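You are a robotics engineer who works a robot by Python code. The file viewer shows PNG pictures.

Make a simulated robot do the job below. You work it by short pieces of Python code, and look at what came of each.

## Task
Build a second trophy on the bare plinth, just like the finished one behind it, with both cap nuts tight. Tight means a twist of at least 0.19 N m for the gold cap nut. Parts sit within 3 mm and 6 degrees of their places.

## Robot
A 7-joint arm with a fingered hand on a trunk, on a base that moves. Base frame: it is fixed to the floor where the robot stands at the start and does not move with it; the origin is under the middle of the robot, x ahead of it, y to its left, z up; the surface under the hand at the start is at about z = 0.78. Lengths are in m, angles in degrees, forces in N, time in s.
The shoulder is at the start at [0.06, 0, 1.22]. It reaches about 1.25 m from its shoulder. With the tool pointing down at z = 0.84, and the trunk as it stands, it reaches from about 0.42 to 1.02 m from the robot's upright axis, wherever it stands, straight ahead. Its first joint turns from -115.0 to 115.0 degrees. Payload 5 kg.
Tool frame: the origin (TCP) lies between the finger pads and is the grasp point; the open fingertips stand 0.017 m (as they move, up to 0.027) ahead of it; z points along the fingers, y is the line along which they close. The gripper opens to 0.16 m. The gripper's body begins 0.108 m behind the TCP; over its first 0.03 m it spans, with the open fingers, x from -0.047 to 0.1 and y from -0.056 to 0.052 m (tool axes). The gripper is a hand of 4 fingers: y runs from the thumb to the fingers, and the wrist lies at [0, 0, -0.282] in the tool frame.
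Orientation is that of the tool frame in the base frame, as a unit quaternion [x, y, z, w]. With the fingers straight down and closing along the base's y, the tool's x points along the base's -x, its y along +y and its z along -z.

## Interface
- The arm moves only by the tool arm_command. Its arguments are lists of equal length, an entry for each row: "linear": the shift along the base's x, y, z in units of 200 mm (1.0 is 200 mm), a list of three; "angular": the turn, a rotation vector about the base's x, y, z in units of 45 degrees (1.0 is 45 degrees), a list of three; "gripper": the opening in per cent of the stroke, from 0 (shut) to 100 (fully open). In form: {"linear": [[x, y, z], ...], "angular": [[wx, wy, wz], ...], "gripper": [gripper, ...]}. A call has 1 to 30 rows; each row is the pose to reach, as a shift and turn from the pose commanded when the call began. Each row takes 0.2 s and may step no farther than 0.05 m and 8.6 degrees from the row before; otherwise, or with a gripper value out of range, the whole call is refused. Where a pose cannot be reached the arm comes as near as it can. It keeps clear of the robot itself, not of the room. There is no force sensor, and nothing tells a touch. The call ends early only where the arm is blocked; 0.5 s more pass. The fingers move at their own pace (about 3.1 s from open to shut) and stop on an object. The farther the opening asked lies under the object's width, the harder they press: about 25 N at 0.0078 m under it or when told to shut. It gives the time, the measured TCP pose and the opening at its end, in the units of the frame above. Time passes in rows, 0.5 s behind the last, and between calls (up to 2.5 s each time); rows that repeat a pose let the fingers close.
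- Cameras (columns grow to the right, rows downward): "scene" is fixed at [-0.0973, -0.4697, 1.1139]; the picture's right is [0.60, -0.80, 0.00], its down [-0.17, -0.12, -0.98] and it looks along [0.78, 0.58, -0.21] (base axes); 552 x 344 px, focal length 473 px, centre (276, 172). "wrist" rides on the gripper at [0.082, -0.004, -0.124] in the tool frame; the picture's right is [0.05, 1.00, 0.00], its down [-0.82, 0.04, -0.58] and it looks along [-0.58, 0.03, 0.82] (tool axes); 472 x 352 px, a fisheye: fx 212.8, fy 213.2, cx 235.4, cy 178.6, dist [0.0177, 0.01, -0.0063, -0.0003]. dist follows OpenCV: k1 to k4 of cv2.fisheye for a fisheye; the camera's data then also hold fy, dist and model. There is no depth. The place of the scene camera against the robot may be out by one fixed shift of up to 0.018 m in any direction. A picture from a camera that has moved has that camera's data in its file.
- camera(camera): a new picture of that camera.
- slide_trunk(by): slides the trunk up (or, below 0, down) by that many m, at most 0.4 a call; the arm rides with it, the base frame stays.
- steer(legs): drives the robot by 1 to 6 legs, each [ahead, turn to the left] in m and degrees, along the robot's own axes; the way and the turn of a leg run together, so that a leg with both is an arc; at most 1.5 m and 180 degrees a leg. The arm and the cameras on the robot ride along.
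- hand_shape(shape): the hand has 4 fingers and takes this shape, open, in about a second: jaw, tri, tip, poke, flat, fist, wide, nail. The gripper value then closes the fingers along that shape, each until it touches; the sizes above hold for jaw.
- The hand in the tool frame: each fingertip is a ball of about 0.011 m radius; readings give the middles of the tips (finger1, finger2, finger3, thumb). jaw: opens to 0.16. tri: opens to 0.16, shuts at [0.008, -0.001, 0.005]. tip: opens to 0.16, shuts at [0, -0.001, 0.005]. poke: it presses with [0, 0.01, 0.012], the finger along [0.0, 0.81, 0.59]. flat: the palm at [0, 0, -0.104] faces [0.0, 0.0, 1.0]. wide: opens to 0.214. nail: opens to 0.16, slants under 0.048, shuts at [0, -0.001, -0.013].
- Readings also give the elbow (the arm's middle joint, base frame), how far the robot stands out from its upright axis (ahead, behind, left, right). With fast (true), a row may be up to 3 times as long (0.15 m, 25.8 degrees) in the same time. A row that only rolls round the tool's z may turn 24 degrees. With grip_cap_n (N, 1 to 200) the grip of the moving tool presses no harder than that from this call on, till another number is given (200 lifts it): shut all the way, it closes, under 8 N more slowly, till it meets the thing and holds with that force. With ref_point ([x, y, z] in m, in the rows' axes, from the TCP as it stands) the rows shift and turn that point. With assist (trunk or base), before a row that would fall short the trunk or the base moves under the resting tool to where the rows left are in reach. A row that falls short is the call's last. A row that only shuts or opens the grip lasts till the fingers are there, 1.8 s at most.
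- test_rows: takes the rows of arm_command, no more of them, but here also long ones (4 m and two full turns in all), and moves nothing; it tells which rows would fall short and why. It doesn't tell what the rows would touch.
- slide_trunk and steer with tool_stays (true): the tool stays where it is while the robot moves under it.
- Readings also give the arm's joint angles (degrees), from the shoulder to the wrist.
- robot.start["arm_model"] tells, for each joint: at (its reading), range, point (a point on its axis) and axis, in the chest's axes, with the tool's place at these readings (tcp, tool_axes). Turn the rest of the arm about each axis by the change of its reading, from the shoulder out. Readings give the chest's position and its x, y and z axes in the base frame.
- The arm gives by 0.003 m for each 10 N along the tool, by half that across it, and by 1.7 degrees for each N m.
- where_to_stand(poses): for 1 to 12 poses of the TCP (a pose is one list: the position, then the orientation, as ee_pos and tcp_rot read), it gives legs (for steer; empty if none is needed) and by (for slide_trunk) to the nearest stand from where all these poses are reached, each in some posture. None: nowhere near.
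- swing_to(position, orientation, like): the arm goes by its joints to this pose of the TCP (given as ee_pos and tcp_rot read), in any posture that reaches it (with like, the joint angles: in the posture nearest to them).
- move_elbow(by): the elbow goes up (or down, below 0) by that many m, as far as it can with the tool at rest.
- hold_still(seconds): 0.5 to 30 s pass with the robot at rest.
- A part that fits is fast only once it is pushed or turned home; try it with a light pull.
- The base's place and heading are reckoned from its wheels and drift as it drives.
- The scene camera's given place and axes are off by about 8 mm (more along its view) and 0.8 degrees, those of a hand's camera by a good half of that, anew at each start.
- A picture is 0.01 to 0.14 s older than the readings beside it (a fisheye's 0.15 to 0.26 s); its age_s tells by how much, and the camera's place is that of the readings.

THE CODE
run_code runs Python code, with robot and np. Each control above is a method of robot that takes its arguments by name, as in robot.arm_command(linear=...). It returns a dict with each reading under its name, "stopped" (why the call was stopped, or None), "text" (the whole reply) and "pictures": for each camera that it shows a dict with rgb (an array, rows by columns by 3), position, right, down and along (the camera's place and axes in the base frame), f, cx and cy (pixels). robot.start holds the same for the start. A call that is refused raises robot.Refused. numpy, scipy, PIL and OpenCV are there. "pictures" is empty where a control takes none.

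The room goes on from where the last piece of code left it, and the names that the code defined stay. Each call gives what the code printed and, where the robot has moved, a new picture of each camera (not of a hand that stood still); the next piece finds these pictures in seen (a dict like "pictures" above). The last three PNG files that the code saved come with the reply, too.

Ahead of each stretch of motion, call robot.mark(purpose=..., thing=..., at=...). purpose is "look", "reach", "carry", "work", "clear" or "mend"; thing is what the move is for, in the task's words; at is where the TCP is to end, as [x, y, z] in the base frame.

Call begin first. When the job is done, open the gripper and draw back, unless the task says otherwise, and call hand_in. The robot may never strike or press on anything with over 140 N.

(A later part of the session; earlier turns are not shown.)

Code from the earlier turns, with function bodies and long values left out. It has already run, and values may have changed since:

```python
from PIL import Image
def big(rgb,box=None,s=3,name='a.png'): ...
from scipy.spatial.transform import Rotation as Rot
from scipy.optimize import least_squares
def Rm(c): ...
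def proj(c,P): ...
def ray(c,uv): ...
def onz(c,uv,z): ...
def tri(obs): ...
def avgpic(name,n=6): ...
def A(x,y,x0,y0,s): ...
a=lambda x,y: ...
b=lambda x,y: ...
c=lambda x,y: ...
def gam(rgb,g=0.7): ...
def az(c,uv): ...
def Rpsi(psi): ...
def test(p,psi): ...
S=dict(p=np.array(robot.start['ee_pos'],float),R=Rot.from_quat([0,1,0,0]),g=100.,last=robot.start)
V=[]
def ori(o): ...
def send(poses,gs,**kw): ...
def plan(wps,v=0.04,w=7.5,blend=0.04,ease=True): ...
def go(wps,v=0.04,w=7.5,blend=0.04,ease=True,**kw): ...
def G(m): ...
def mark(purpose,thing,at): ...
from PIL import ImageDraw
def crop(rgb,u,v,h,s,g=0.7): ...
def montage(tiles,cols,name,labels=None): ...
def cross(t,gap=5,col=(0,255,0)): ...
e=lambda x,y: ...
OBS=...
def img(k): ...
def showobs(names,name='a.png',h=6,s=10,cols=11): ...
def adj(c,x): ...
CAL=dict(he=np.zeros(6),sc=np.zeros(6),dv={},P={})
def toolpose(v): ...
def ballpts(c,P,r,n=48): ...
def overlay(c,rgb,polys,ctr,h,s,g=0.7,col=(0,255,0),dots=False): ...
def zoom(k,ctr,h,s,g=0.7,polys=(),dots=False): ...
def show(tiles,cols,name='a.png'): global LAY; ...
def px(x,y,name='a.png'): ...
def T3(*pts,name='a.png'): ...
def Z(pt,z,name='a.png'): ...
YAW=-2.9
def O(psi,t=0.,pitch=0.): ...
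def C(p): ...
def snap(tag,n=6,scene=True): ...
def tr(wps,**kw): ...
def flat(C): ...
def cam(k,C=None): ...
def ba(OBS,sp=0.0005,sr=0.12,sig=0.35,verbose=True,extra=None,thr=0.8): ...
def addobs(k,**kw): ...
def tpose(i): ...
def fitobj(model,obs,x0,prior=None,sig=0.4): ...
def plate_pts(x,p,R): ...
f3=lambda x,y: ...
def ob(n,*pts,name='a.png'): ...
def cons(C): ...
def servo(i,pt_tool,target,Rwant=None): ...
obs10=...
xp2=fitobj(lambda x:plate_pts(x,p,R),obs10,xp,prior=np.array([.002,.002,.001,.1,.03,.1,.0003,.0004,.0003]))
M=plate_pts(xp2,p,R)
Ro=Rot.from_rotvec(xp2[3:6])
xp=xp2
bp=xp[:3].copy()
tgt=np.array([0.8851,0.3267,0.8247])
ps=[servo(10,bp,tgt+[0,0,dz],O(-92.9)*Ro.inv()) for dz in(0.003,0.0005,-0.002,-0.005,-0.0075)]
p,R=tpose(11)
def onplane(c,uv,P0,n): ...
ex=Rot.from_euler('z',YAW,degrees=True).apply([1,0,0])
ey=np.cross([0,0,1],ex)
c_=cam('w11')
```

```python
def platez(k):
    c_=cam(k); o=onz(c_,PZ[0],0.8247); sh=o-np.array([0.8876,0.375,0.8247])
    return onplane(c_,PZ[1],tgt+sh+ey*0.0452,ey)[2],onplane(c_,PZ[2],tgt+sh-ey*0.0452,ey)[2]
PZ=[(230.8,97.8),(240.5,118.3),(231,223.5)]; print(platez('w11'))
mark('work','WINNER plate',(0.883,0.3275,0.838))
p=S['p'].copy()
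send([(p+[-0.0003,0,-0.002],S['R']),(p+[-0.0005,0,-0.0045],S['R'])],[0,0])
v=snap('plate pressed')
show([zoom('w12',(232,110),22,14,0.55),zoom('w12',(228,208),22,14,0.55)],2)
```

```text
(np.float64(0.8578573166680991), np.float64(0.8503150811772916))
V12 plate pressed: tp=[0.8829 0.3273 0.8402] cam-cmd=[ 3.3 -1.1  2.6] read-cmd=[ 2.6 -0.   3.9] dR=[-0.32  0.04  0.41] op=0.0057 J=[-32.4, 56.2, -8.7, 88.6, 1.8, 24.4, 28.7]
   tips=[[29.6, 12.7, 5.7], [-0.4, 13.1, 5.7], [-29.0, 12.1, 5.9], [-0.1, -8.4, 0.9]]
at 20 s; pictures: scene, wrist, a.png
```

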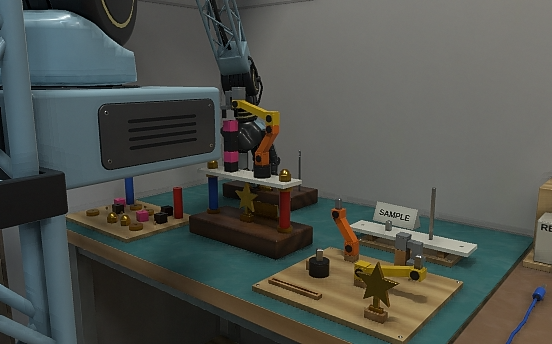

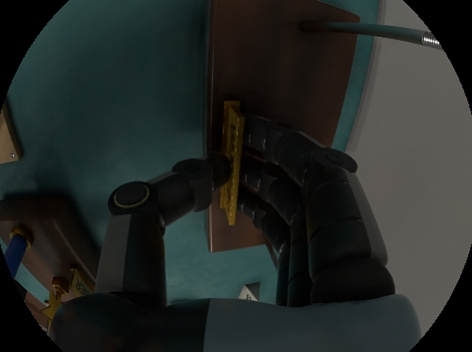

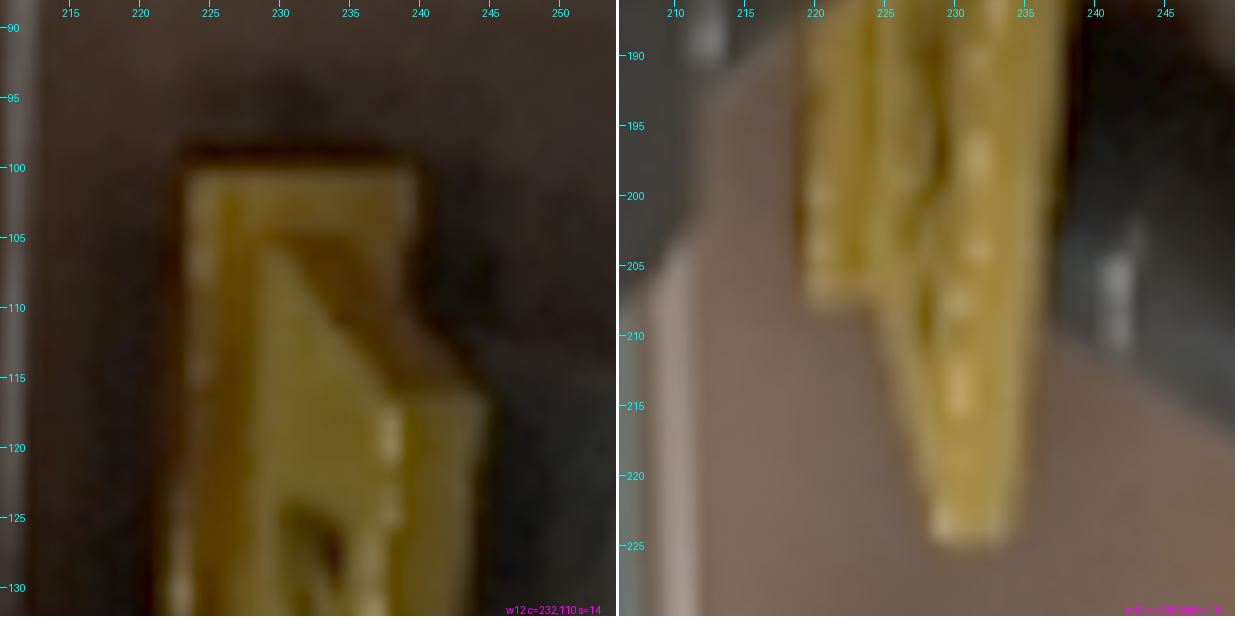

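```python
PZ=[(231.5,99.9),(241.6,116.2),(231.2,225.1)]; print(platez('w12'))
c_=cam('w12');print(onz(c_,PZ[0],0.8247),onz(c_,(219.4,208.3),0.8247),onz(c_,(231.3,104.8),0.8247))
p,R=tpose(12)
print(onz(c_,PZ[1],0.850),onz(c_,PZ[2],0.850))
```

```text
(np.float64(0.8492362574760487), np.float64(0.8494010320653186))
[0.8879 0.375  0.8247] [0.8776 0.2783 0.8247] [0.8878 0.3715 0.8247]
[0.8882 0.3721 0.85  ] [0.8829 0.2822 0.85  ]
at 20 s; pictures: none, as the robot has not moved
```

```python
mark('work','WINNER plate',(0.883,0.3275,0.844))
p=S['p'].copy()
send([(p+[0,0,0.003],S['R']),(p+[0,0,0.005],S['R']),(p+[0,0,0.007],S['R'])],[0,0,0],grip_cap_n=4)
v=snap('plate pull')
show([zoom('w13',(232,110),22,14,0.55),zoom('w13',(228,208),22,14,0.55)],2)
```

```text
V13 plate pull: tp=[0.882  0.3283 0.8423] cam-cmd=[ 2.5 -0.1 -2.3] read-cmd=[ 3.5 -0.6 -1. ] dR=[-0.2   0.17  0.29] op=0.0056 J=[-32.2, 55.9, -8.5, 88.7, 1.9, 24.6, 28.5]
   tips=[[29.6, 12.7, 5.7], [0.1, 12.0, 6.7], [-29.0, 12.1, 5.9], [0.1, -10.6, 1.8]]
at 21 s; pictures: scene, wrist, a.png
```

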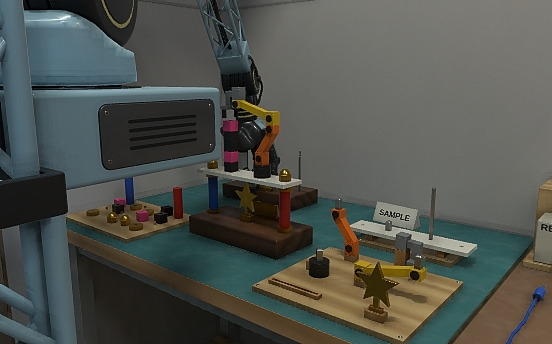

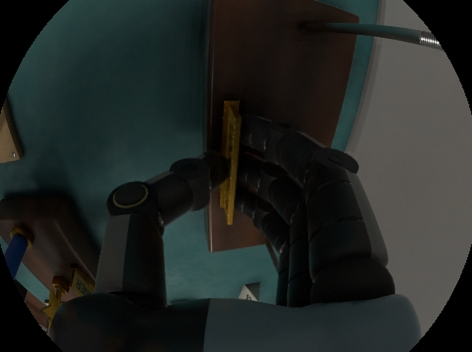

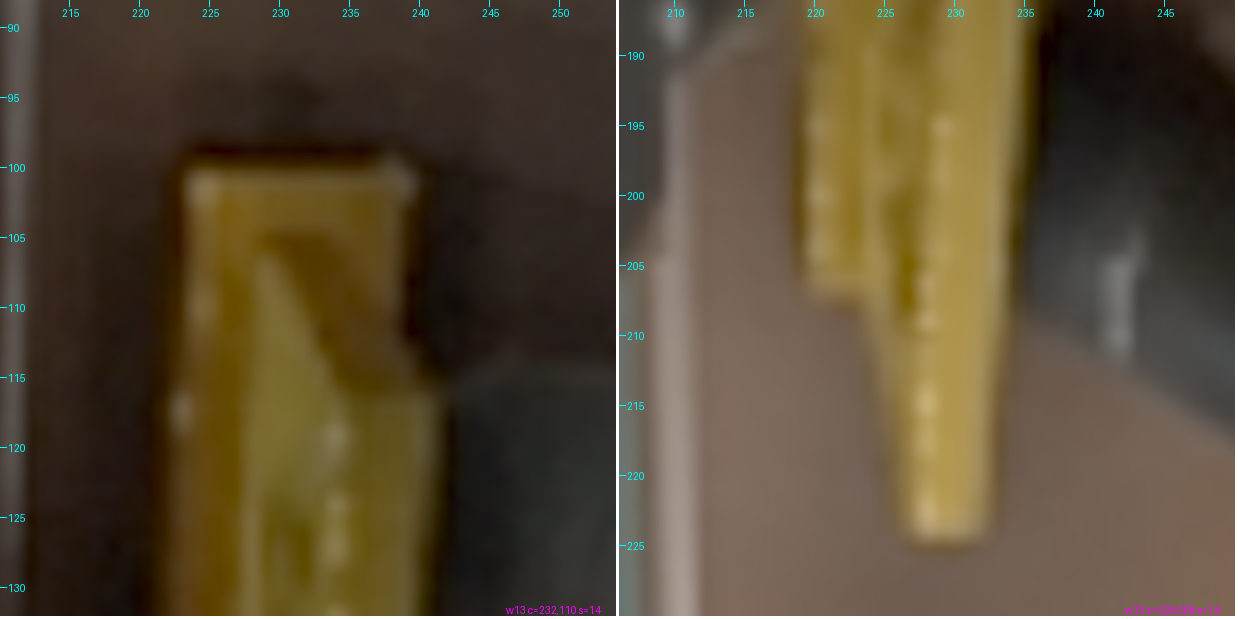

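```python
PZ=[(231.2,99.9),(238.1,116.5),(229.6,224.7)]; print(platez('w13'))
c_=cam('w13');print(onz(c_,PZ[0],0.8247),onz(c_,(219.3,207.5),0.8247),onz(c_,(231.0,104.8),0.8247))
print(onz(c_,PZ[1],0.850),onz(c_,PZ[2],0.850))
```

```text
(np.float64(0.8503680370474743), np.float64(0.8502605295465673))
[0.8874 0.3754 0.8247] [0.8769 0.2784 0.8247] [0.8873 0.3719 0.8247]
[0.886  0.3722 0.85  ] [0.8811 0.2817 0.85  ]
at 21 s; pictures: none, as the robot has not moved
```

```python
p=S['p'].copy()
send([(p+[0.0005,0,0.0015],S['R']),(p+[0.001,0,0.003],S['R'])],[0,0])
v=snap('plate pull2')
show([zoom('w14',(232,110),22,14,0.55),zoom('w14',(228,208),22,14,0.55)],2)
```

```text
V14 plate pull2: tp=[0.883  0.3288 0.8459] cam-cmd=[ 2.4  0.4 -1.7] read-cmd=[ 4.1  1.4 -0.7] dR=[-0.19  0.18  0.26] op=0.0044 J=[-32.2, 55.7, -8.5, 88.5, 1.9, 25.0, 28.5]
   tips=[[29.6, 12.7, 5.7], [0.1, 12.0, 6.7], [-30.5, 12.4, 6.4], [0.0, -12.3, 3.3]]
at 22 s; pictures: scene, wrist, a.png
```

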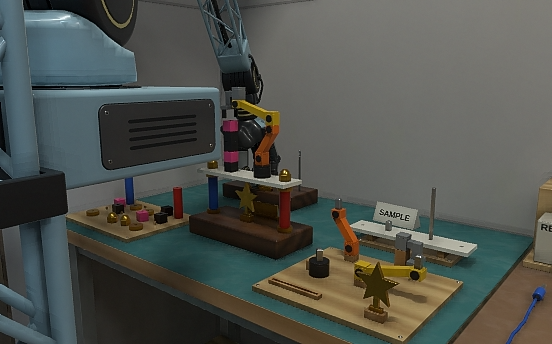

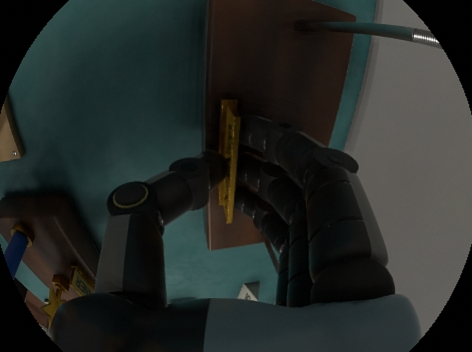

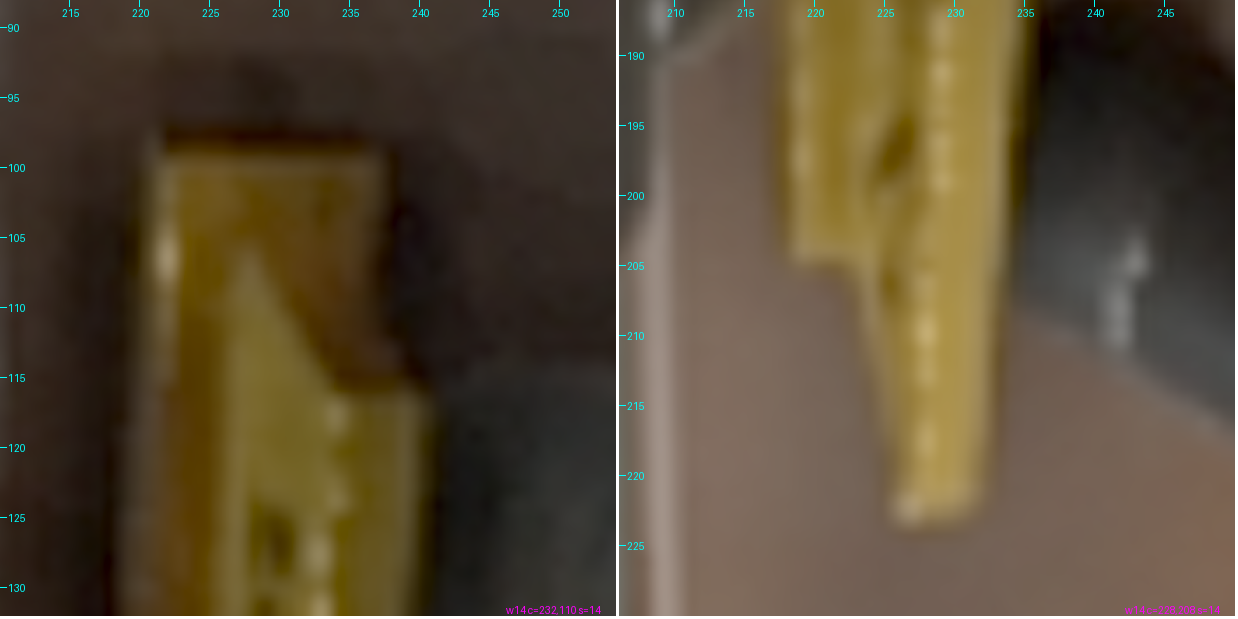

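```python
p=S['p'].copy()
mark('work','WINNER plate',(0.883,0.3275,0.839))
send([(p+[-0.0003,0,z],S['R']) for z in(-0.003,-0.007,-0.010,-0.0125)],[0]*4,grip_cap_n=18)
print(S['last']['ee_pos'],S['p'])
mark('clear','WINNER plate',(0.882,0.328,0.90))
p=S['p'].copy()
send([(p+[0,0,0.004],S['R']),(p+[0,0,0.005],S['R']),(p+[0,0,0.006],S['R']),(p+[0,0,0.014],S['R']),(p+[0,0,0.035],S['R']),(p+[0,0,0.06],S['R'])],[G(0.012),G(0.02),G(0.026),G(0.03),G(0.03),G(0.03)])
v=snap('plate left')
show([zoom('w15',(232,150),70,5,0.55),zoom('w15',(218,105),22,16,0.55)[:700,:700]],2)
```

```text
[0.8841, 0.3297, 0.841] [0.8802 0.3284 0.8351]
V15 plate left: tp=[0.8829 0.329  0.8943] cam-cmd=[ 2.7  0.6 -0.8] read-cmd=[ 2.5  1.8 -0.7] dR=[-0.05  0.14  0.4 ] op=0.0302 J=[-32.5, 51.6, -8.8, 89.5, 1.7, 28.0, 28.3]
   tips=[[30.2, 26.5, 6.2], [0.2, 25.8, 6.1], [-30.1, 26.2, 5.7], [-0.2, -27.1, 3.5]]
at 25 s; pictures: scene, wrist, a.png
```

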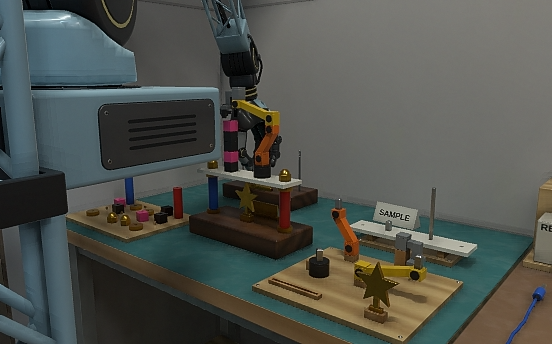

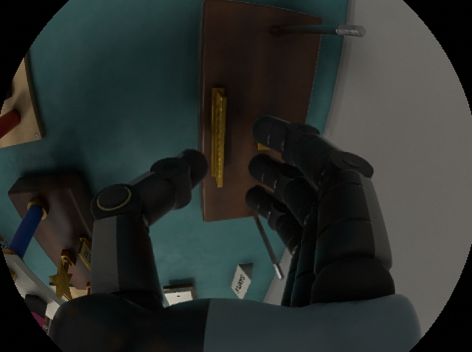

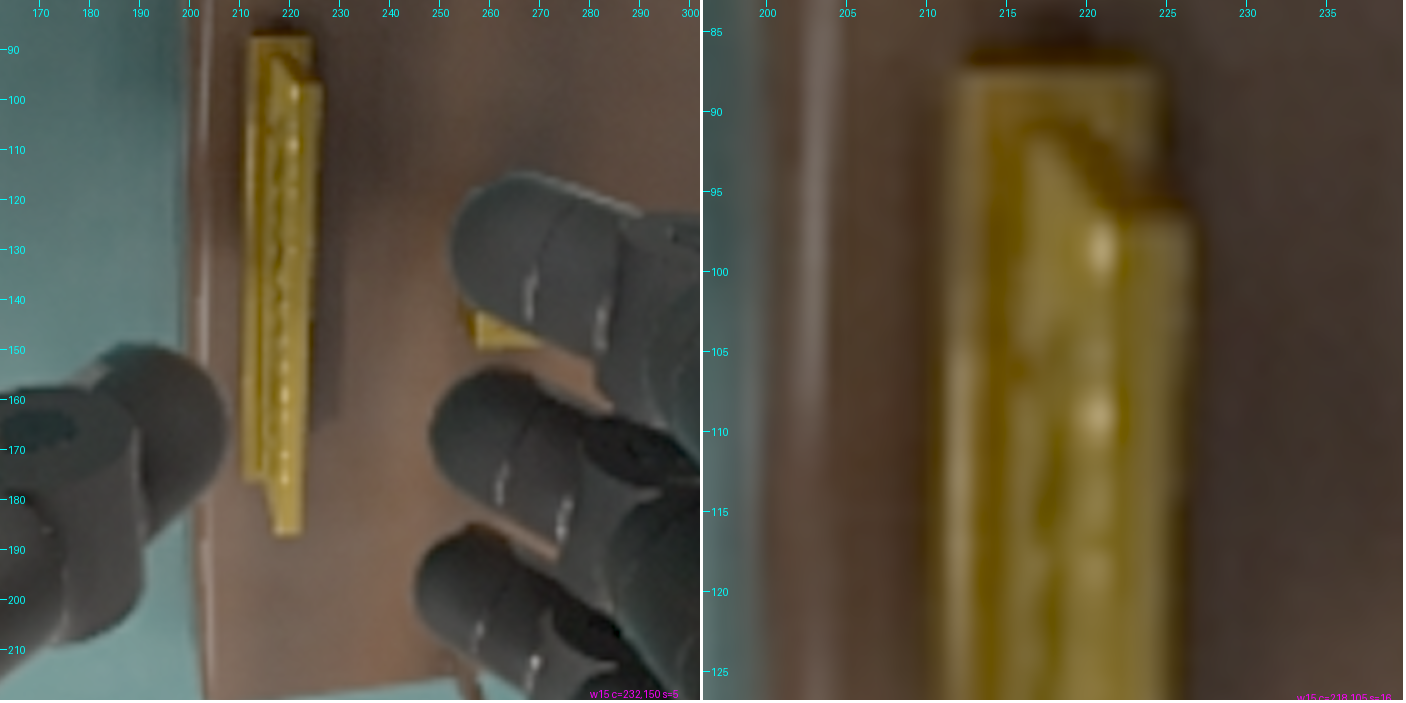

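```python
PZ=[(218.3,87.3),(224.3,96.5),(219.3,187.2)]; print(platez('w15'))
c_=cam('w15');print(onz(c_,PZ[0],0.8247),onz(c_,PZ[1],0.850),onz(c_,PZ[2],0.850))
show([zoom('s',(376,292),36,9,0.7),zoom('w5',(223,224),36,9,0.6),zoom('w7',(98,190),36,9,0.6),zoom('w2',(232,198),36,9,0.6),zoom('w3',(228,275),36,9,0.6),zoom('s',(247,203),36,9,0.6)],3)
```

```text
(np.float64(0.8475248050045301), np.float64(0.8495851387120712))
[0.8877 0.3746 0.8247] [0.8885 0.372  0.85  ] [0.8826 0.2815 0.85  ]
at 25 s; pictures: a.png
```

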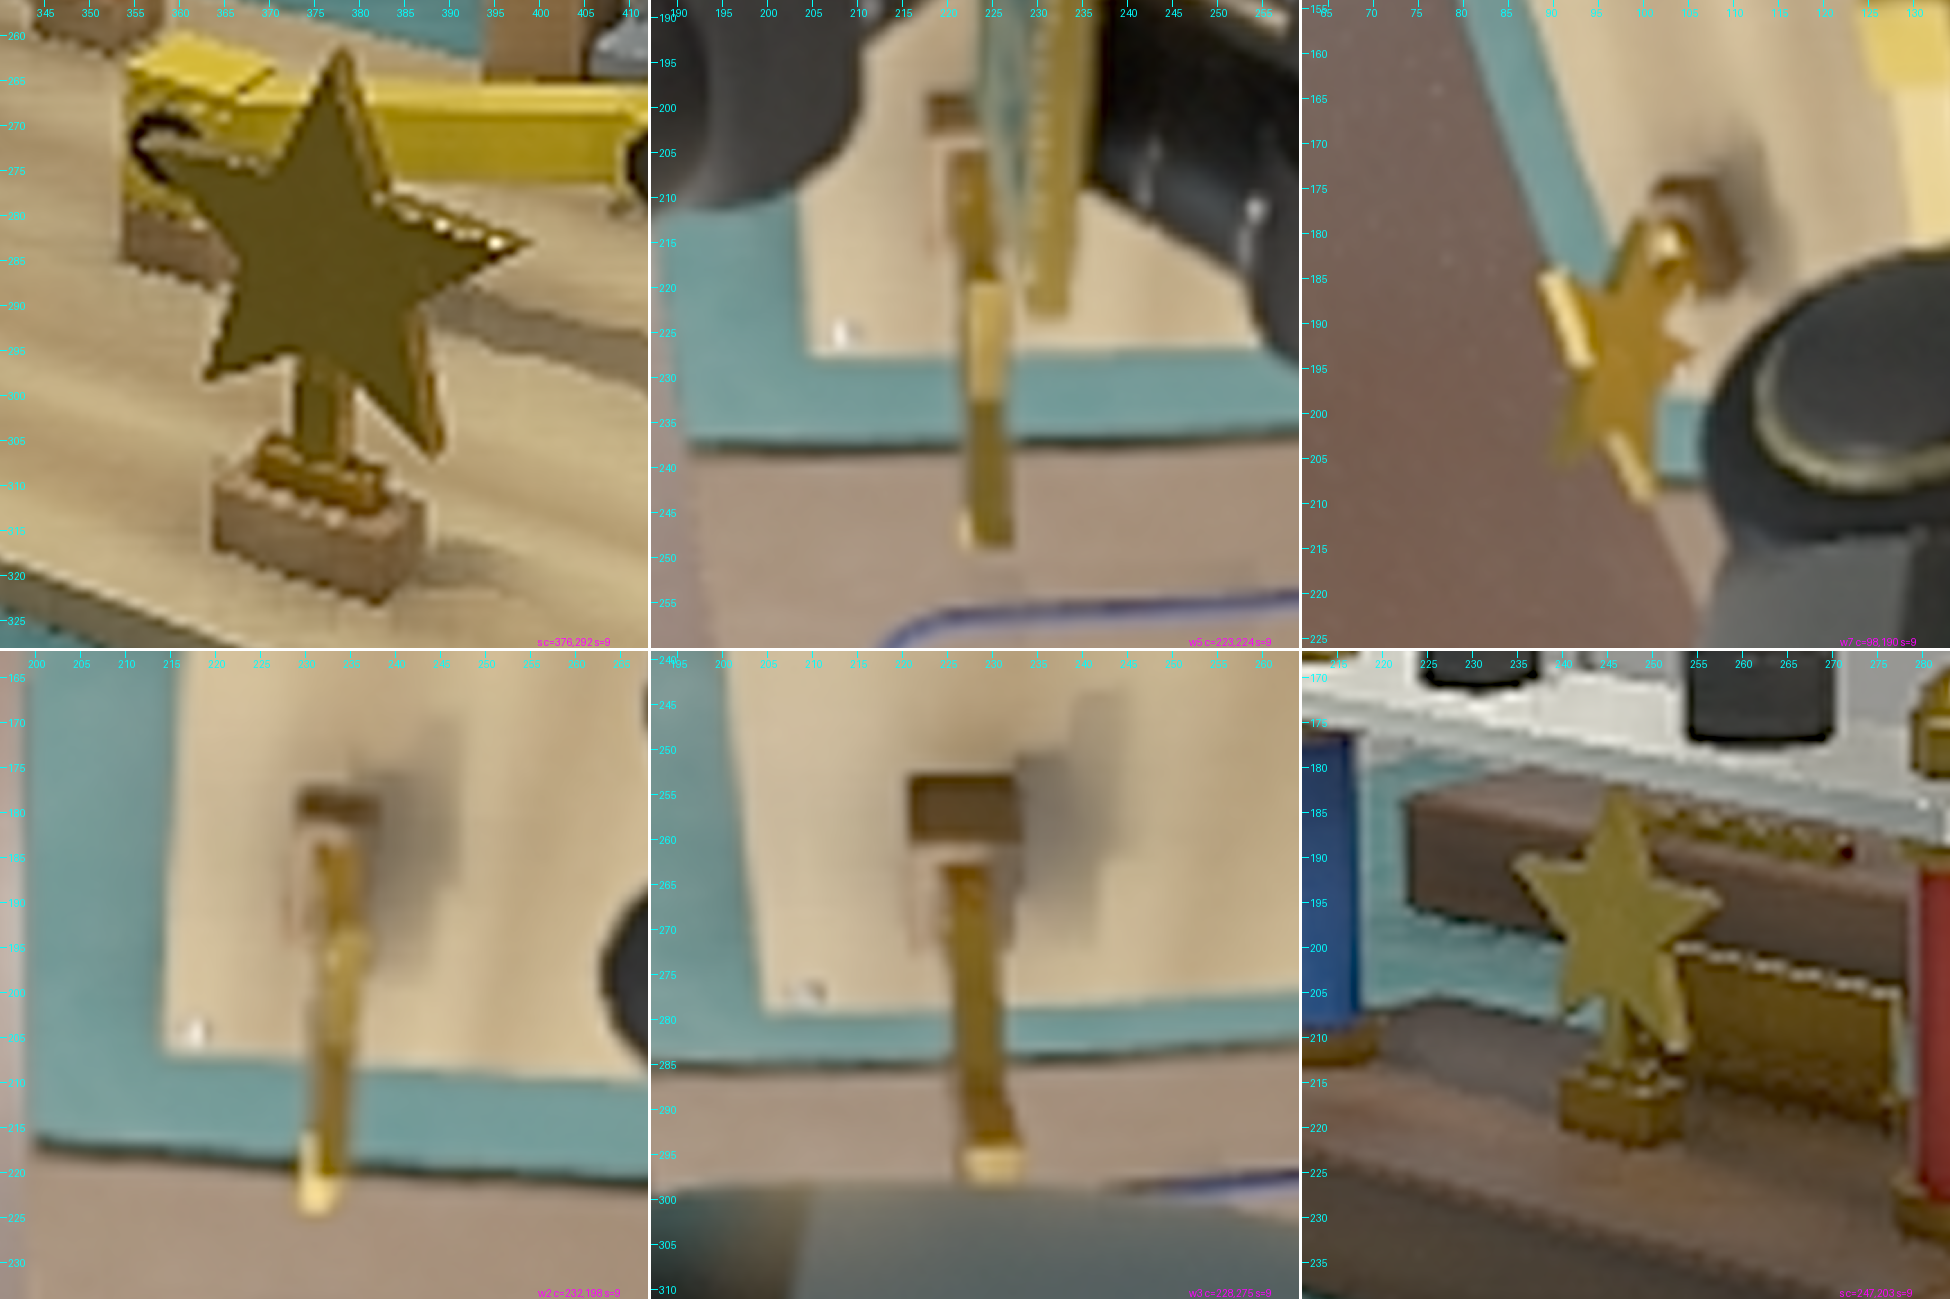

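```python
def star_local(Rr=0.031,t=0.005):
    M={}
    for n,a_ in(('top',0),('A+',72),('L+',144),('L-',216),('A-',288)):
        for s_,sx in(('f',-1),('m',0),('b',1)): M[n+s_]=np.array([sx*t/2,Rr*np.sin(np.radians(a_)),Rr*np.cos(np.radians(a_))])
    return M
def star_pts(x):
    Ro=Rot.from_rotvec(x[3:6]); return {n:x[:3]+Ro.apply(p) for n,p in star_local(x[6],x[7]).items()}
def o(n,*p,name='a.png'):
    k,uv=px(*p,name); return (k,n,uv)
obs=[o('topf',339,47),o('A-f',520,246),o('A-b',533,240),o('L+f',204,380),o('L-f',432,462),o('A+f',969,281),o('A+b',1005,281),o('topf',972,548),o('topb',1013,548),o('A+m',348,927),o('A-m',316,1214),o('A+m',1553,275),o('A-m',1644,500),o('A+m',993,1147)]
xs=fitobj(star_pts,obs,np.array([0.462,-0.228,0.84,0,0,-0.05,0.031,0.005]),prior=np.array([.01,.01,.01,.03,.03,.05,.005,.003]))
F=xs[:3]-ex*xs[7]/2
for n,p in dict(footTL=(257,447),footTR=(365,487),footBR=(363,513),holderTR=(375,540)).items():
    k,uv=px(*p); print(n,onplane(cam(k),uv,F,ex)-xs[:3])
print(Z((375,604),0.7855),Z((213,547),0.7855),Z((425,563),0.7855),Z((963,775),0.7855))
print(onplane(cam('w3'),px(963,843)[1],Z((963,775),0.7855),ey))
# sample star
print('sample top',onplane(cam('s'),px(1620,785)[1],[0.6305,0.16,0],ex),'socket base',onplane(cam('s'),px(1650,1148)[1],[0.6305-0.004,0.16,0],ex))
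```

```text
res px [-1.2, 0.6, -0.2, 0.4, -0.1, -0.1, -0.3, 0.6, 0.1, -0.4, 0.4, 0.4, 0.2, 0.3, 0.8, 0.5, -0.1, 0.4, -0.2, 0.3, -0.2, -0.0, -0.2, -0.3, 0.6, 0.2, -0.1, -0.2]
x [ 0.4631 -0.2226  0.8376 -0.0042 -0.0047 -0.0387  0.0338  0.0048] 
sd [0.0003 0.0003 0.0002 0.0065 0.0128 0.0074 0.0002 0.0005]
footTL [-0.0019  0.0098 -0.0349]
footTR [-0.0029 -0.009  -0.0355]
footBR [-0.0029 -0.0089 -0.04  ]
holderTR [-0.003  -0.0111 -0.0438]
[ 0.4561 -0.2359  0.7855] [ 0.4574 -0.2077  0.7855] [ 0.4725 -0.237   0.7855] [ 0.4642 -0.2091  0.7855]
[ 0.4636 -0.2091  0.7964]
sample top [0.6302 0.1534 0.9043] socket base [0.6256 0.142  0.8186]
at 25 s; pictures: none, as the robot has not moved
```

```python
Rg=O(-90+YAW,-9); gp=np.array([0.4631,-0.2226,0.845]); tcp=gp-Rg.apply([0,0.001,0.005])
S['off']=np.array([-0.0003,0.0012,-0.0004])
wps=[((0.875,0.32,1.0),None,None),((0.83,0.0,1.01),None,None),(C(tcp+[0.01,0.01,0.13]),Rg,None),(C(tcp+[0,0,0.06]),Rg,None),(C(tcp),Rg,G(0.026))]
t=tr(wps);print(t)
if t.startswith('every'):
    mark('reach','star',tcp)
    go(wps,blend=0.06)
    v=snap('at star')
    show([zoom('w16',(235,165),70,5,0.6),zoom('s16',(376,285),35,10,0.6)],2)
```

```text
would fall short: row 22, 23, 24, 25, 26, 27 (row 22: joint 4 at its end (1 is at the shoulder); short by 0.018 m and 0.0 degrees; the last pose is in reach with the trunk moved by 0.05 m; with assist the robot looks for a place from which the rows are in reach)
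at 25 s; pictures: scene, wrist
```

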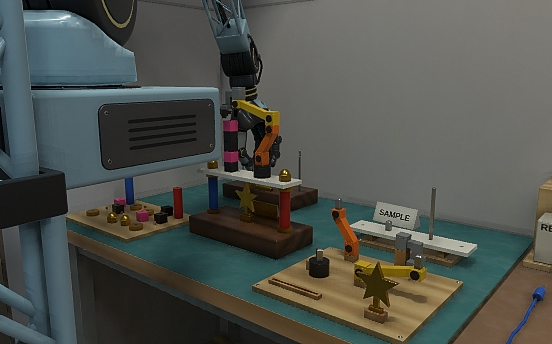

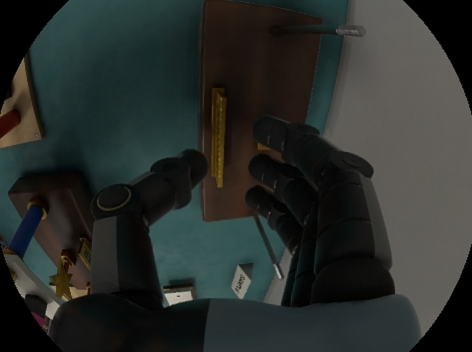

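```python
mark('reach','star',tcp)
z0=S['last']['chest position'][2]
r=robot.slide_trunk(by=0.15); S['last']=r; print(r['ee_pos'],r['chest position'],z0,r['chest axes'],r['stopped'])
S['p']=S['p']+[0,0,r['chest position'][2]-z0]
wps=[((0.82,0.0,1.02),None,None),(C(tcp+[0.04,0.02,0.10]),Rg,None),(C(tcp+[0,0,0.055]),Rg,None),(C(tcp),Rg,G(0.026))]
t=tr(wps);print(t)
if t.startswith('every'):
    go(wps,blend=0.06)
    v=snap('at star')
    show([zoom('w16',(235,165),70,5,0.6),zoom('s16',(376,285),35,10,0.6)],2)
```

```text
[0.8836, 0.3302, 1.0444] [0.0989, -0.0003, 1.371] 1.2202 [[1.0, 0.0006, -0.0001], [-0.0006, 1.0, -0.0003], [0.0001, 0.0003, 1.0]] None
every row is in reach
V16 at star: tp=[ 0.4639 -0.2228  0.8482] cam-cmd=[ 2.3  0.9 -2. ] read-cmd=[ 2.2  1.7 -1.8] dR=[ 0.01 -0.01  0.37] op=0.0265 J=[34.1, 61.2, -5.5, 138.9, -20.7, -29.0, -14.9]
   tips=[[29.7, 23.1, 6.0], [-0.6, 23.4, 5.9], [-30.4, 24.1, 6.1], [0.0, -25.0, 3.9]]
at 32 s; pictures: scene, wrist, a.png
```

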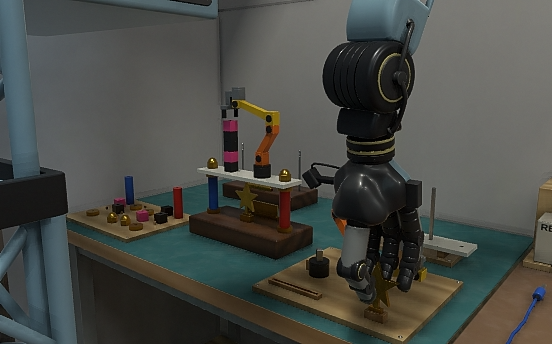

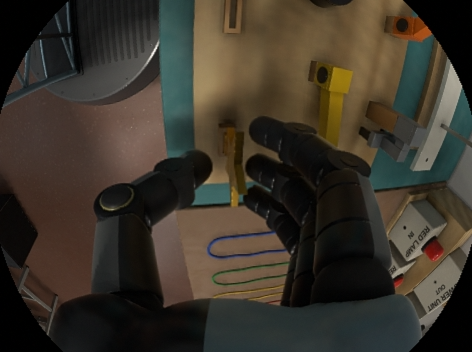

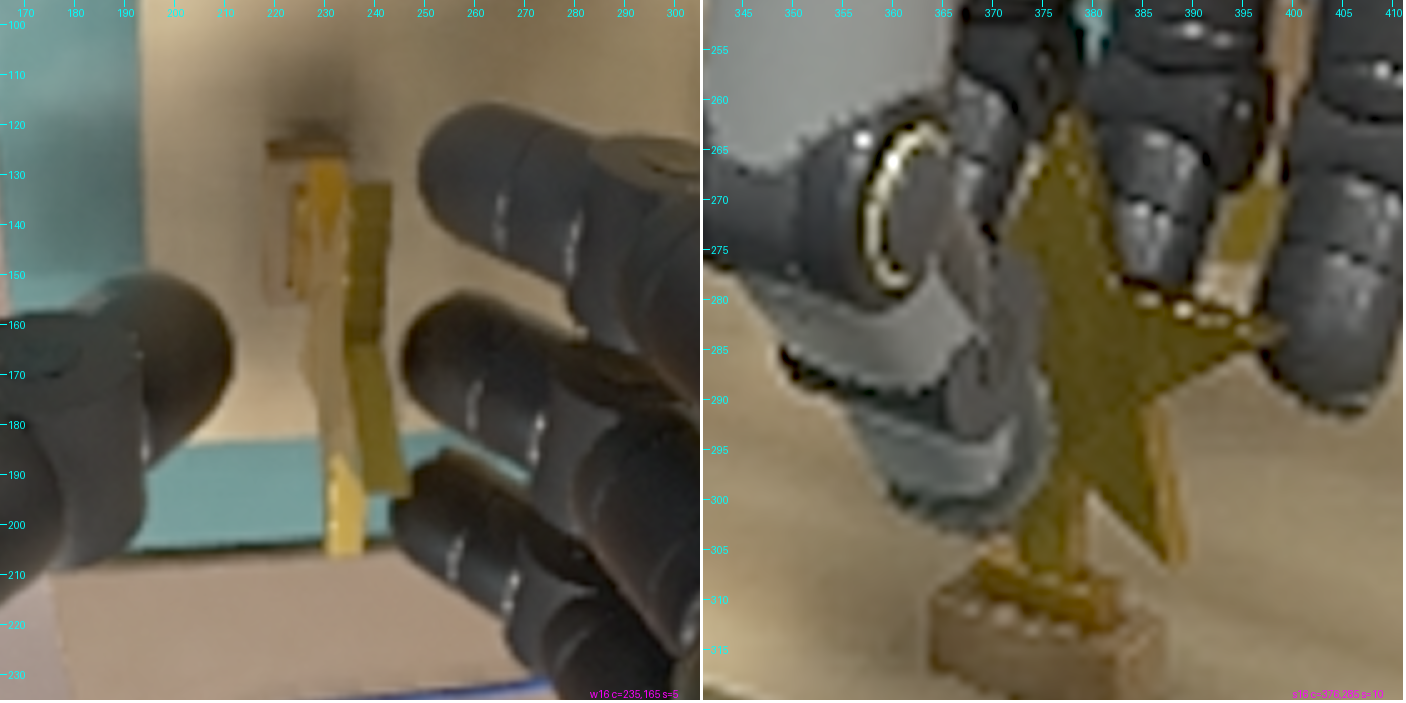

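```python
obs16=[o('A+f',349,184),o('A+b',391,182),o('A-f',327,554),o('A-b',364,554),o('topf',364,497),o('topb',410,495),o('L+f',309,160),o('L+b',346,160)]
xs16=fitobj(star_pts,obs16,xs,prior=np.array([.01,.01,.002,.01,.02,.03,.0003,.0003]))
p,R=tpose(16); print(R.inv().apply(xs16[:3]+[0,0,0.007]-p))
c_=cam('s');print(proj(c_,[p+R.apply(t) for t in V[16]['tips']]))
print(S['last']['text'])
```

```text
res px [0.1, -0.2, 0.2, 0.1, 0.4, 0.4, -0.2, -0.1, 0.2, -0.0, -0.4, -0.2, 0.2, 0.0, -0.5, -0.0]
x [ 0.4697 -0.2239  0.838   0.0038 -0.013  -0.0437  0.0338  0.0055] 
sd [0.0002 0.0007 0.0011 0.0046 0.0049 0.0046 0.0003 0.0002]
[-0.0009  0.0053  0.0041]
[[366.3369 267.8983]
 [385.3226 272.987 ]
 [405.1584 278.3198]
 [368.738  288.0055]]
time: 31.9
ee_pos: [0.4638, -0.222, 0.8484]
tcp_rot: [0.721, 0.689, 0.055, 0.055]
opening: 0.0265
shape: jaw
fingertips: [[0.0297, 0.0231, 0.006], [-0.0006, 0.0234, 0.0059], [-0.0304, 0.0241, 0.0061], [0.0, -0.025, 0.0039]]
joint angles: [34.1, 61.2, -5.5, 138.9, -20.7, -29.0, -14.9]
elbow: [0.5338, -0.2619, 1.5724]
joints allow a turn about the tool's z of: [290.0, -240.0]
trunk travel left (down, up): [-0.725, 0.265]
robot x, y, heading: [0.0971, -0.0003, 0.1]
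stands out: [0.53, 0.31, 0.35, 0.35]
chest position: [0.0985, -0.0007, 1.3702]
chest axes: [[1.0, 0.0005, 0.0], [-0.0005, 1.0, 0.0001], [0.0, -0.0001, 1.0]]
at 32 s; pictures: none, as the robot has not moved
```

```python
def ovall(k,box=None,s=3,name='a.png',g=0.65):
    c_=cam(k); box=box or (0,0,img(k).shape[1],img(k).shape[0])
    im=Image.fromarray(gam(img(k),g).astype(np.uint8)).crop(box); im=im.resize((int(im.width*s),int(im.height*s)),Image.BICUBIC); d=ImageDraw.Draw(im)
    for n,P in CAL['P'].items():
        u=(proj(c_,P)[0]-box[:2]+.5)*s-.5; d.ellipse([u[0]-2,u[1]-2,u[0]+2,u[1]+2],outline='lime'); d.text((u[0]+4,u[1]),n,fill='magenta')
    im.save(name)
ovall('w16',(150,0,472,230),4)
```

```text
at 32 s; pictures: a.png
```

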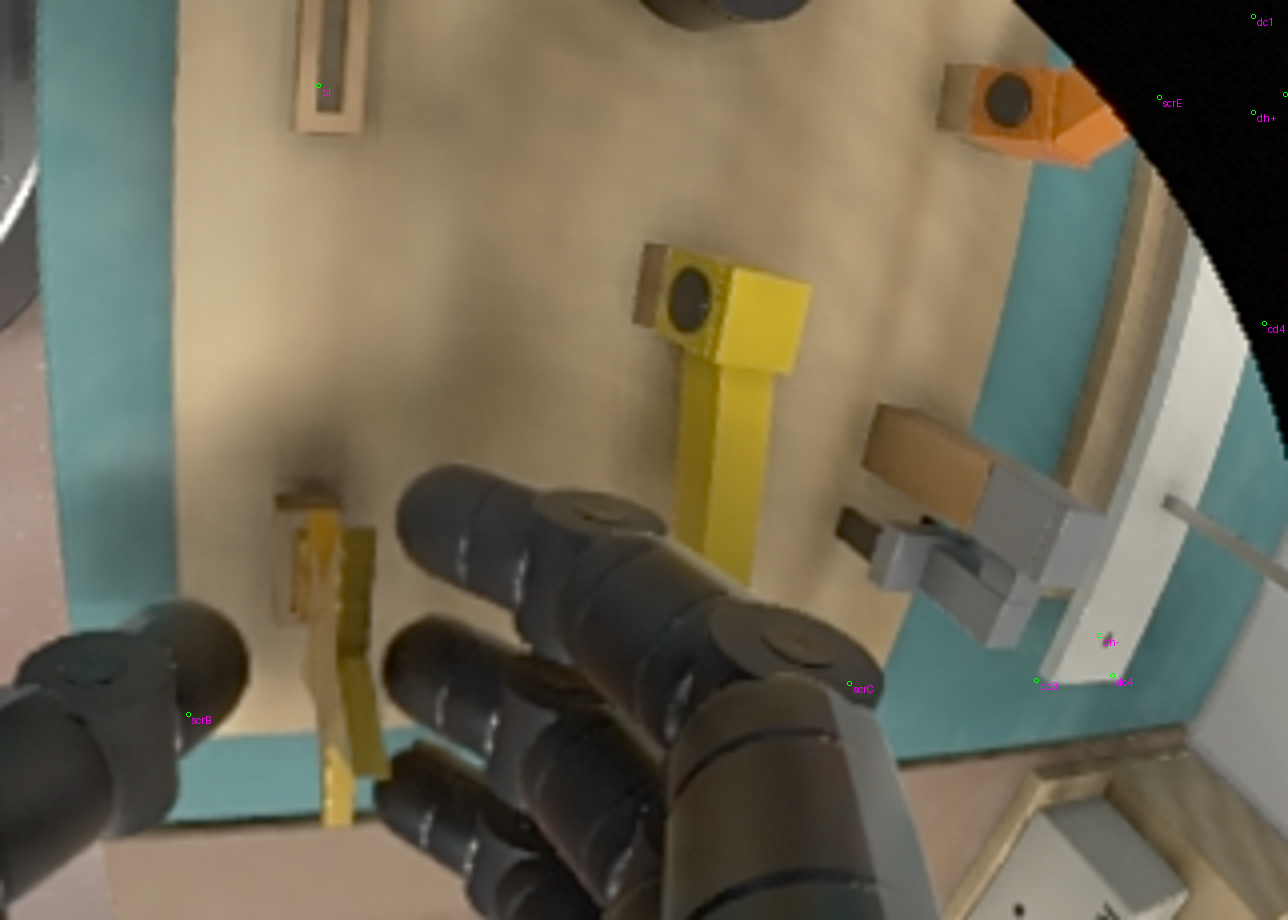

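```python
f4=lambda x,y:A(x,y,150,0,4)
addobs('w16',**{'dh-':f4(1107,639),'dc4':f4(1121,681),'hold-':f4(329,132),'sth+':f4(307,495)})
addobs('w6',**{'hold-':e(355,335)}); addobs('w7',**{'hold-':e(237,348)})
addobs('w3',**{'sth+':(226.7,252.8)}); addobs('w2',**{'sth+':(233.4,176.4)})
addobs('w15',**{'slO+':(218.3,87.3)})
LOOSE={'w7':8}
import inspect
def ba(OBS,sp=0.0005,sr=0.12,sig=0.35,verbose=True,extra=None,thr=0.8,nshow=6):
    names=[n for n in OBS if len(OBS[n])>1]; ks=sorted({k for n in names for k in OBS[n] if k[0]=='w'},key=lambda k:int(k[1:]))
    P0=[CAL['P'][n] if n in CAL['P'] else tri([(cam(k),uv) for k,uv in OBS[n].items()])[0] for n in names]
    x0=np.r_[CAL['he'],CAL['sc'],CAL['drift'],np.concatenate([CAL['dv'].get(k,np.zeros(6)) for k in ks]),np.ravel(P0)]
    byk={};o=15+6*len(ks)
    for i,n in enumerate(names):
        for k,uv in OBS[n].items(): byk.setdefault(k,[]).append((i,uv))
    def unpack(x): return dict(he=x[:6],sc=x[6:12],drift=x[12:15],dv={k:x[15+6*i:21+6*i] for i,k in enumerate(ks)},P=dict(zip(names,x[o:].reshape(-1,3))))
    def res(x):
        C=unpack(x); PP=x[o:].reshape(-1,3); out=[]
        for k,l in byk.items():
            r=((proj(cam(k,C),PP[[i for i,_ in l]])-np.array([uv for _,uv in l]))/sig).ravel()
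            out.append(np.sign(r)*np.sqrt(4*np.log1p(r*r/4)))
        out+= [C['he']/np.r_[[.003]*3,[np.radians(.5)]*3],C['sc']/np.r_[[.012]*3,[np.radians(.8)]*3],C['drift']/[.004,.004,.005]]
        out+=[d/np.r_[[sp*LOOSE.get(k,1)]*3,[np.radians(sr)]*3] for k,d in C['dv'].items()]
        if extra: out.append(extra(C))
        return np.concatenate(out)
    s=least_squares(res,x0,x_scale=0.001,max_nfev=25); C=unpack(s.x)
    for k in('he','sc','drift'): CAL[k]=C[k]
    CAL['dv'].update(C['dv']);CAL['P'].update(C['P'])
    sd=np.sqrt(np.diag(np.linalg.inv(s.jac.T@s.jac))); U=np.r_[[1000]*3,[180/np.pi]*3]
    print('cost %.1f'%(s.cost*2),'dof',len(s.fun)-len(x0),'drift',(C['drift']*[1000,1000,57.3]).round(2)); print('he',(C['he']*U).round(2),'sd',(sd[:6]*U).round(2));print('sc',(C['sc']*U).round(2),'sd',(sd[6:12]*U).round(2))
    for k in ks[-nshow:]: print(k,'world shift',(C['dv'][k][:3]@Rm(cam(k))*1000).round(1),(C['dv'][k]*U).round(2)[3:])
    for i,n in enumerate(names):
        bad={k:(proj(cam(k),C['P'][n])[0]-uv).round(1).tolist() for k,uv in OBS[n].items() if np.linalg.norm(proj(cam(k),C['P'][n])[0]-uv)>thr}
        if verbose is True or (verbose and n in verbose) or bad: print(n,C['P'][n],(sd[o+3*i:][:3]*1000).round(1),len(OBS[n]),bad or '')
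KEY=['scrA','dh+','dh-','rodtopR','rodLt','slO+','so+','so-','sth+']
LOOSE={'w16':16}; ba(OBS,extra=cons,verbose=['sth+','rodtopR'],thr=1.2)
LOOSE={'w7':16}; ba(OBS,extra=cons,verbose=KEY,thr=1.2)
```

```text
cost 149.3 dof 154 drift [-4.45  0.75  0.07]
he [ 2.9  -1.85 -2.47 -0.48  0.52  0.32] sd [0.64 1.67 2.34 0.09 0.11 0.11]
sc [ -5.49  -5.44 -20.92   0.59   0.2    0.19] sd [2.98 3.38 2.63 0.11 0.14 0.11]
w6 world shift [-0.8  0.1  0.6] [-0.13 -0.11  0.06]
w7 world shift [ 0.2  0.1 -0.7] [ 0.08 -0.06 -0.06]
w8 world shift [-0.5 -0.2 -0.1] [-0.08 -0.07 -0.12]
w9 world shift [0.5 0.  0. ] [0.   0.02 0.02]
w15 world shift [-0.   0.1 -0. ] [ 0.02 -0.    0.  ]
w16 world shift [-5.8  2.2 -1.7] [-0.   -0.02  0.06]
rodtopR [0.9277 0.218  0.9294] [0.9 1.  2.9] 4 
sth+ [ 0.4645 -0.2069  0.787 ] [1.6 1.8 3.2] 3 
cost 142.0 dof 154 drift [ 0.31 -0.7   0.07]
he [ 3.14 -1.2  -1.95 -0.36  0.7  -0.08] sd [0.64 1.67 2.38 0.1  0.09 0.1 ]
sc [  4.87  -4.84 -16.95   0.64  -0.23   0.07] sd [2.03 3.38 2.26 0.11 0.1  0.1 ]
w6 world shift [-0.7  0.3  0.3] [-0.06 -0.14  0.06]
w7 world shift [ 4.9  0.2 -2.8] [ 0.01 -0.09 -0.07]
w8 world shift [-0.4 -0.3 -0.1] [-0.06 -0.02 -0.11]
w9 world shift [0.5 0.1 0.1] [0.01 0.03 0.01]
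w15 world shift [ 0.   0.1 -0. ] [0.03 0.   0.  ]
w16 world shift [-0.1  0.1 -0.2] [ 0.04 -0.06 -0.01]
scrA [ 0.4561 -0.0207  0.7856] [1.1 1.1 2.9] 6 
dh- [ 0.7795 -0.2532  0.8086] [1.4 1.2 2.9] 4 
dh+ [ 0.7881 -0.043   0.809 ] [1.1 1.  2.9] 8 
rodtopR [0.9292 0.2185 0.9295] [0.9 1.1 2.9] 4 
slO+ [0.8879 0.3746 0.8255] [0.9 0.8 3. ] 4 
rodLt [0.9398 0.4291 0.9294] [1.  0.8 2.9] 3 
so+ [0.9347 0.3396 0.8328] [1.1 1.  3.2] 2 
so- [0.9342 0.3105 0.8329] [1.1 1.  3.2] 2 
sth+ [ 0.4708 -0.2102  0.786 ] [1.  1.2 3.1] 3
at 32 s; pictures: none, as the robot has not moved
```

```python
mark('reach','star',(0.469,-0.2237,0.85))
p1=S['p']+[0.0045,-0.0011,0.0015]
send([(p1,S['R']),(p1,S['R']),(p1,S['R'])],[G(0.02),G(0.013),0],grip_cap_n=10)
print(S['last']['opening'],S['last']['fingertips'])
mark('carry','star',(0.934,0.325,0.885))
p=S['p'].copy()
send([(p+d,S['R']) for d in([0,0,0.004],[0,0,0.012],[0,0,0.025],[0.002,0,0.045],[0.008,0.004,0.07],[0.02,0.01,0.09])],[0]*6)
v=snap('star lifted')
show([zoom('w17',(235,165),50,7,0.6),zoom('s17',v['tp']-[0,0,0.02],35,10,0.6)],2)
```

```text
0.0012 [[0.0304, 0.0096, 0.0056], [0.0001, 0.0111, 0.007], [-0.0295, 0.0115, 0.0075], [-0.0002, -0.0149, 0.0047]]
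V17 star lifted: tp=[ 0.4888 -0.216   0.9424] cam-cmd=[ 2.7 -1.1  0.7] read-cmd=[2.1 0.9 0.3] dR=[0.03 0.18 0.44] op=0.0011 J=[34.0, 46.6, -2.6, 143.2, -21.9, -18.5, -11.8]
   tips=[[30.1, 9.0, 5.7], [0.1, 11.1, 7.0], [-30.6, 10.5, 6.1], [0.2, -13.0, 4.1]]
at 35 s; pictures: scene, wrist, a.png
```

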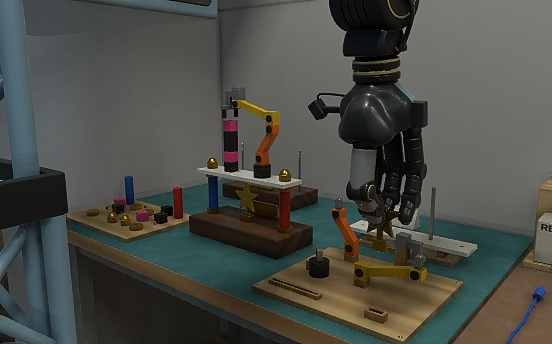

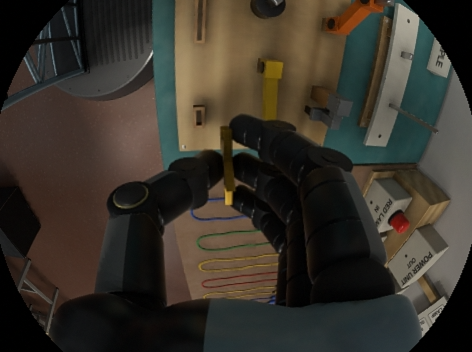

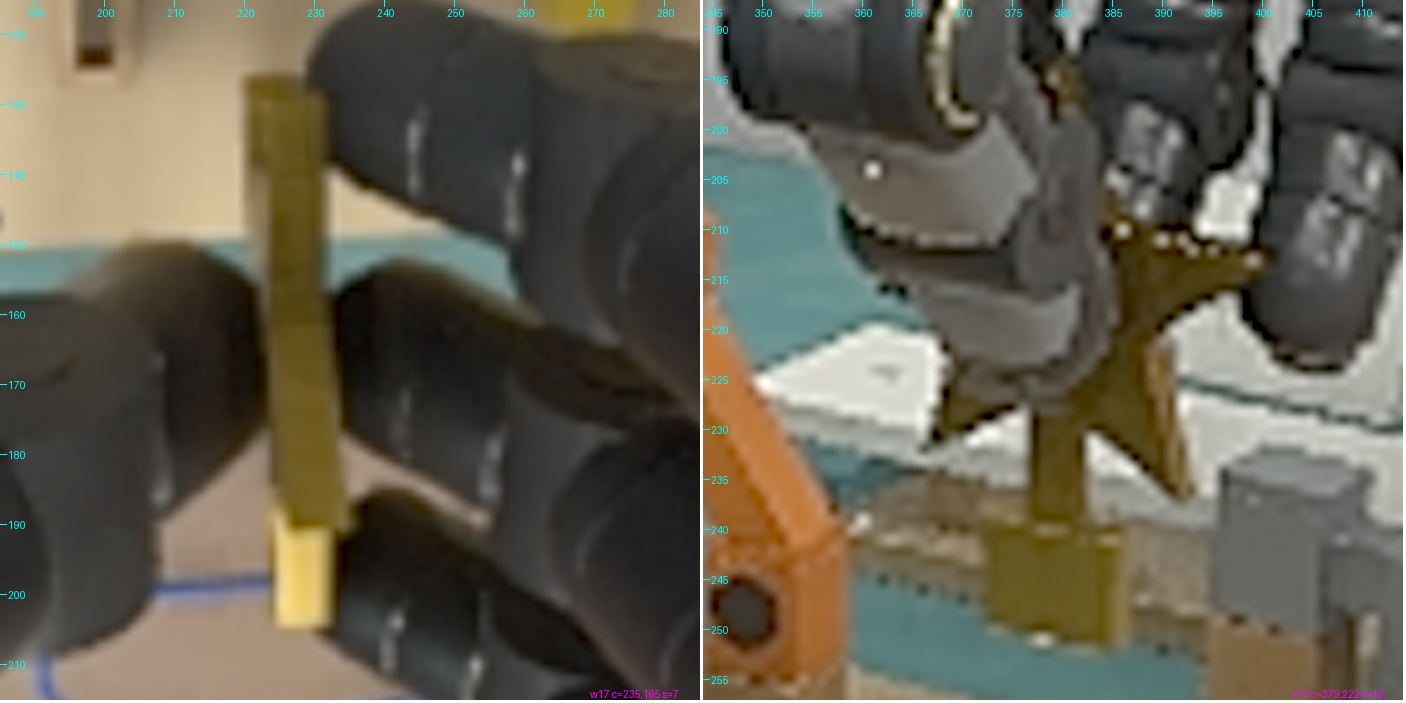

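```python
def star_full(x,p,R):
    Ro=Rot.from_rotvec(x[3:6])*O(-90).inv(); L=star_local(0.0338,0.005)
    for n,y_,z_ in(('F+t',.01,-.035),('F-t',-.01,-.035),('F+b',.01,-x[6]),('F-b',-.01,-x[6])):
        L[n+'f']=np.array([-.0025,y_,z_]);L[n+'b']=np.array([.0025,y_,z_])
    L['foot']=np.array([0,0,-x[6]])
    return {n:p+R.apply(x[:3]+Ro.apply(q)) for n,q in L.items()}
p,R=tpose(17)
obs=[('w17','A+b',(231.5,127.7)),('w17','L+f',(220.2,125.8)),('w17','L+b',(227.3,125.8)),('w17','topb',(235.5,190.8)),('w17','topf',(226.3,190.8)),('w17','A-f',(224.4,204.8)),('w17','A-b',(232,204.8))]
obsS=[('s17','F+tf',(372.6,239)),('s17','F+bf',(372.6,249.5)),('s17','F-bf',(384.5,252)),('s17','F-tf',(384.6,240.5)),('s17','L+f',(365.8,232)),('s17','L-f',(391.5,237.3)),('s17','A-f',(399.5,213.5))]
x0=np.array([0,0,0.012,0.15,0,0,0.052]);pr=np.array([.005,.005,.005,.2,.1,.1,.002])
xa=fitobj(lambda x:star_full(x,p,R),obs,x0,pr); print(np.degrees(xa[3:6]))
xb=fitobj(lambda x:star_full(x,p,R),obs+obsS,x0,pr); print(np.degrees(xb[3:6]))
for x in(xa,xb): print(star_full(x,np.zeros(3),Rot.identity())['foot'])
```

```text
res px [-0.1, 0.1, 0.6, 0.0, -0.4, -0.2, -0.5, -0.3, 0.6, 0.2, 0.6, 0.3, -0.7, -0.1]
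x [ 0.0002 -0.001   0.0111  0.1034 -0.0242 -0.0456  0.052 ] 
sd [0.0004 0.0001 0.0006 0.005  0.0054 0.0051 0.002 ]
[ 5.9235 -1.3885 -2.6153]
res px [0.1, 0.1, 0.4, -0.3, -0.6, -0.5, -0.6, -0.3, 0.6, 0.2, 0.3, -0.1, -1.1, -0.5, -0.5, -0.6, -0.4, -0.1, 0.7, 0.2, 0.6, 0.5, 0.0, 0.1, 0.4, -0.2, 1.2, -1.1]
x [ 0.0002 -0.0011  0.0115  0.1073 -0.0167 -0.0398  0.0517] 
sd [0.0001 0.0001 0.0002 0.0046 0.0041 0.0049 0.0005]
[ 6.1465 -0.9596 -2.2792]
[-0.0011 -0.0064  0.0628]
[-0.0008 -0.0067  0.0628]
at 35 s; pictures: none, as the robot has not moved
```

```python
xst=xb.copy(); Ro=Rot.from_rotvec(xst[3:6]); bp=star_full(xst,np.zeros(3),Rot.identity())['foot']
sock=np.array([0.9344,0.3250,0.8320])
S['off']=np.array([0.0025,0.0,-0.001]); Roff=Rot.from_rotvec(np.radians([-0.05,0.15,0.35]))
Rw=O(-92.9)*Ro.inv(); tcp=sock+[0,0,0.007]-Rw.apply(bp); Rc=Roff.inv()*Rw
wps=[((0.58,-0.16,1.03),None,None),((0.83,0.0,1.04),Rc,None),(C(tcp+[-0.005,-0.01,0.13]),Rc,None),(C(tcp+[0,0,0.04]),Rc,None),(C(tcp),Rc,None)]
t=tr(wps);print(t)
if t.startswith('every'):
    mark('carry','star',tcp-[0,0,0.02])
    go(wps,blend=0.06)
    v=snap('star over socket')
    p,R=tpose(18);print(p+R.apply(bp)-sock)
    show([zoom('w18',(230,150),50,7,0.5),zoom('w18',(226,132),18,19.5,0.5)[:700,:700]],2)
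```

```text
every row is in reach
V18 star over socket: tp=[0.9371 0.3246 0.9035] cam-cmd=[ 5.3 -0.   0.3] read-cmd=[4.9 1.4 0.6] dR=[-0.05 -0.16  0.42] op=0.0011 J=[-23.3, 69.1, 0.0, 70.5, -3.6, 34.1, 31.3]
   tips=[[30.1, 9.0, 5.7], [-0.8, 10.8, 4.9], [-30.6, 10.5, 6.1], [0.2, -13.0, 4.1]]
[ 0.0031 -0.      0.0083]
at 41 s; pictures: scene, wrist, a.png
```

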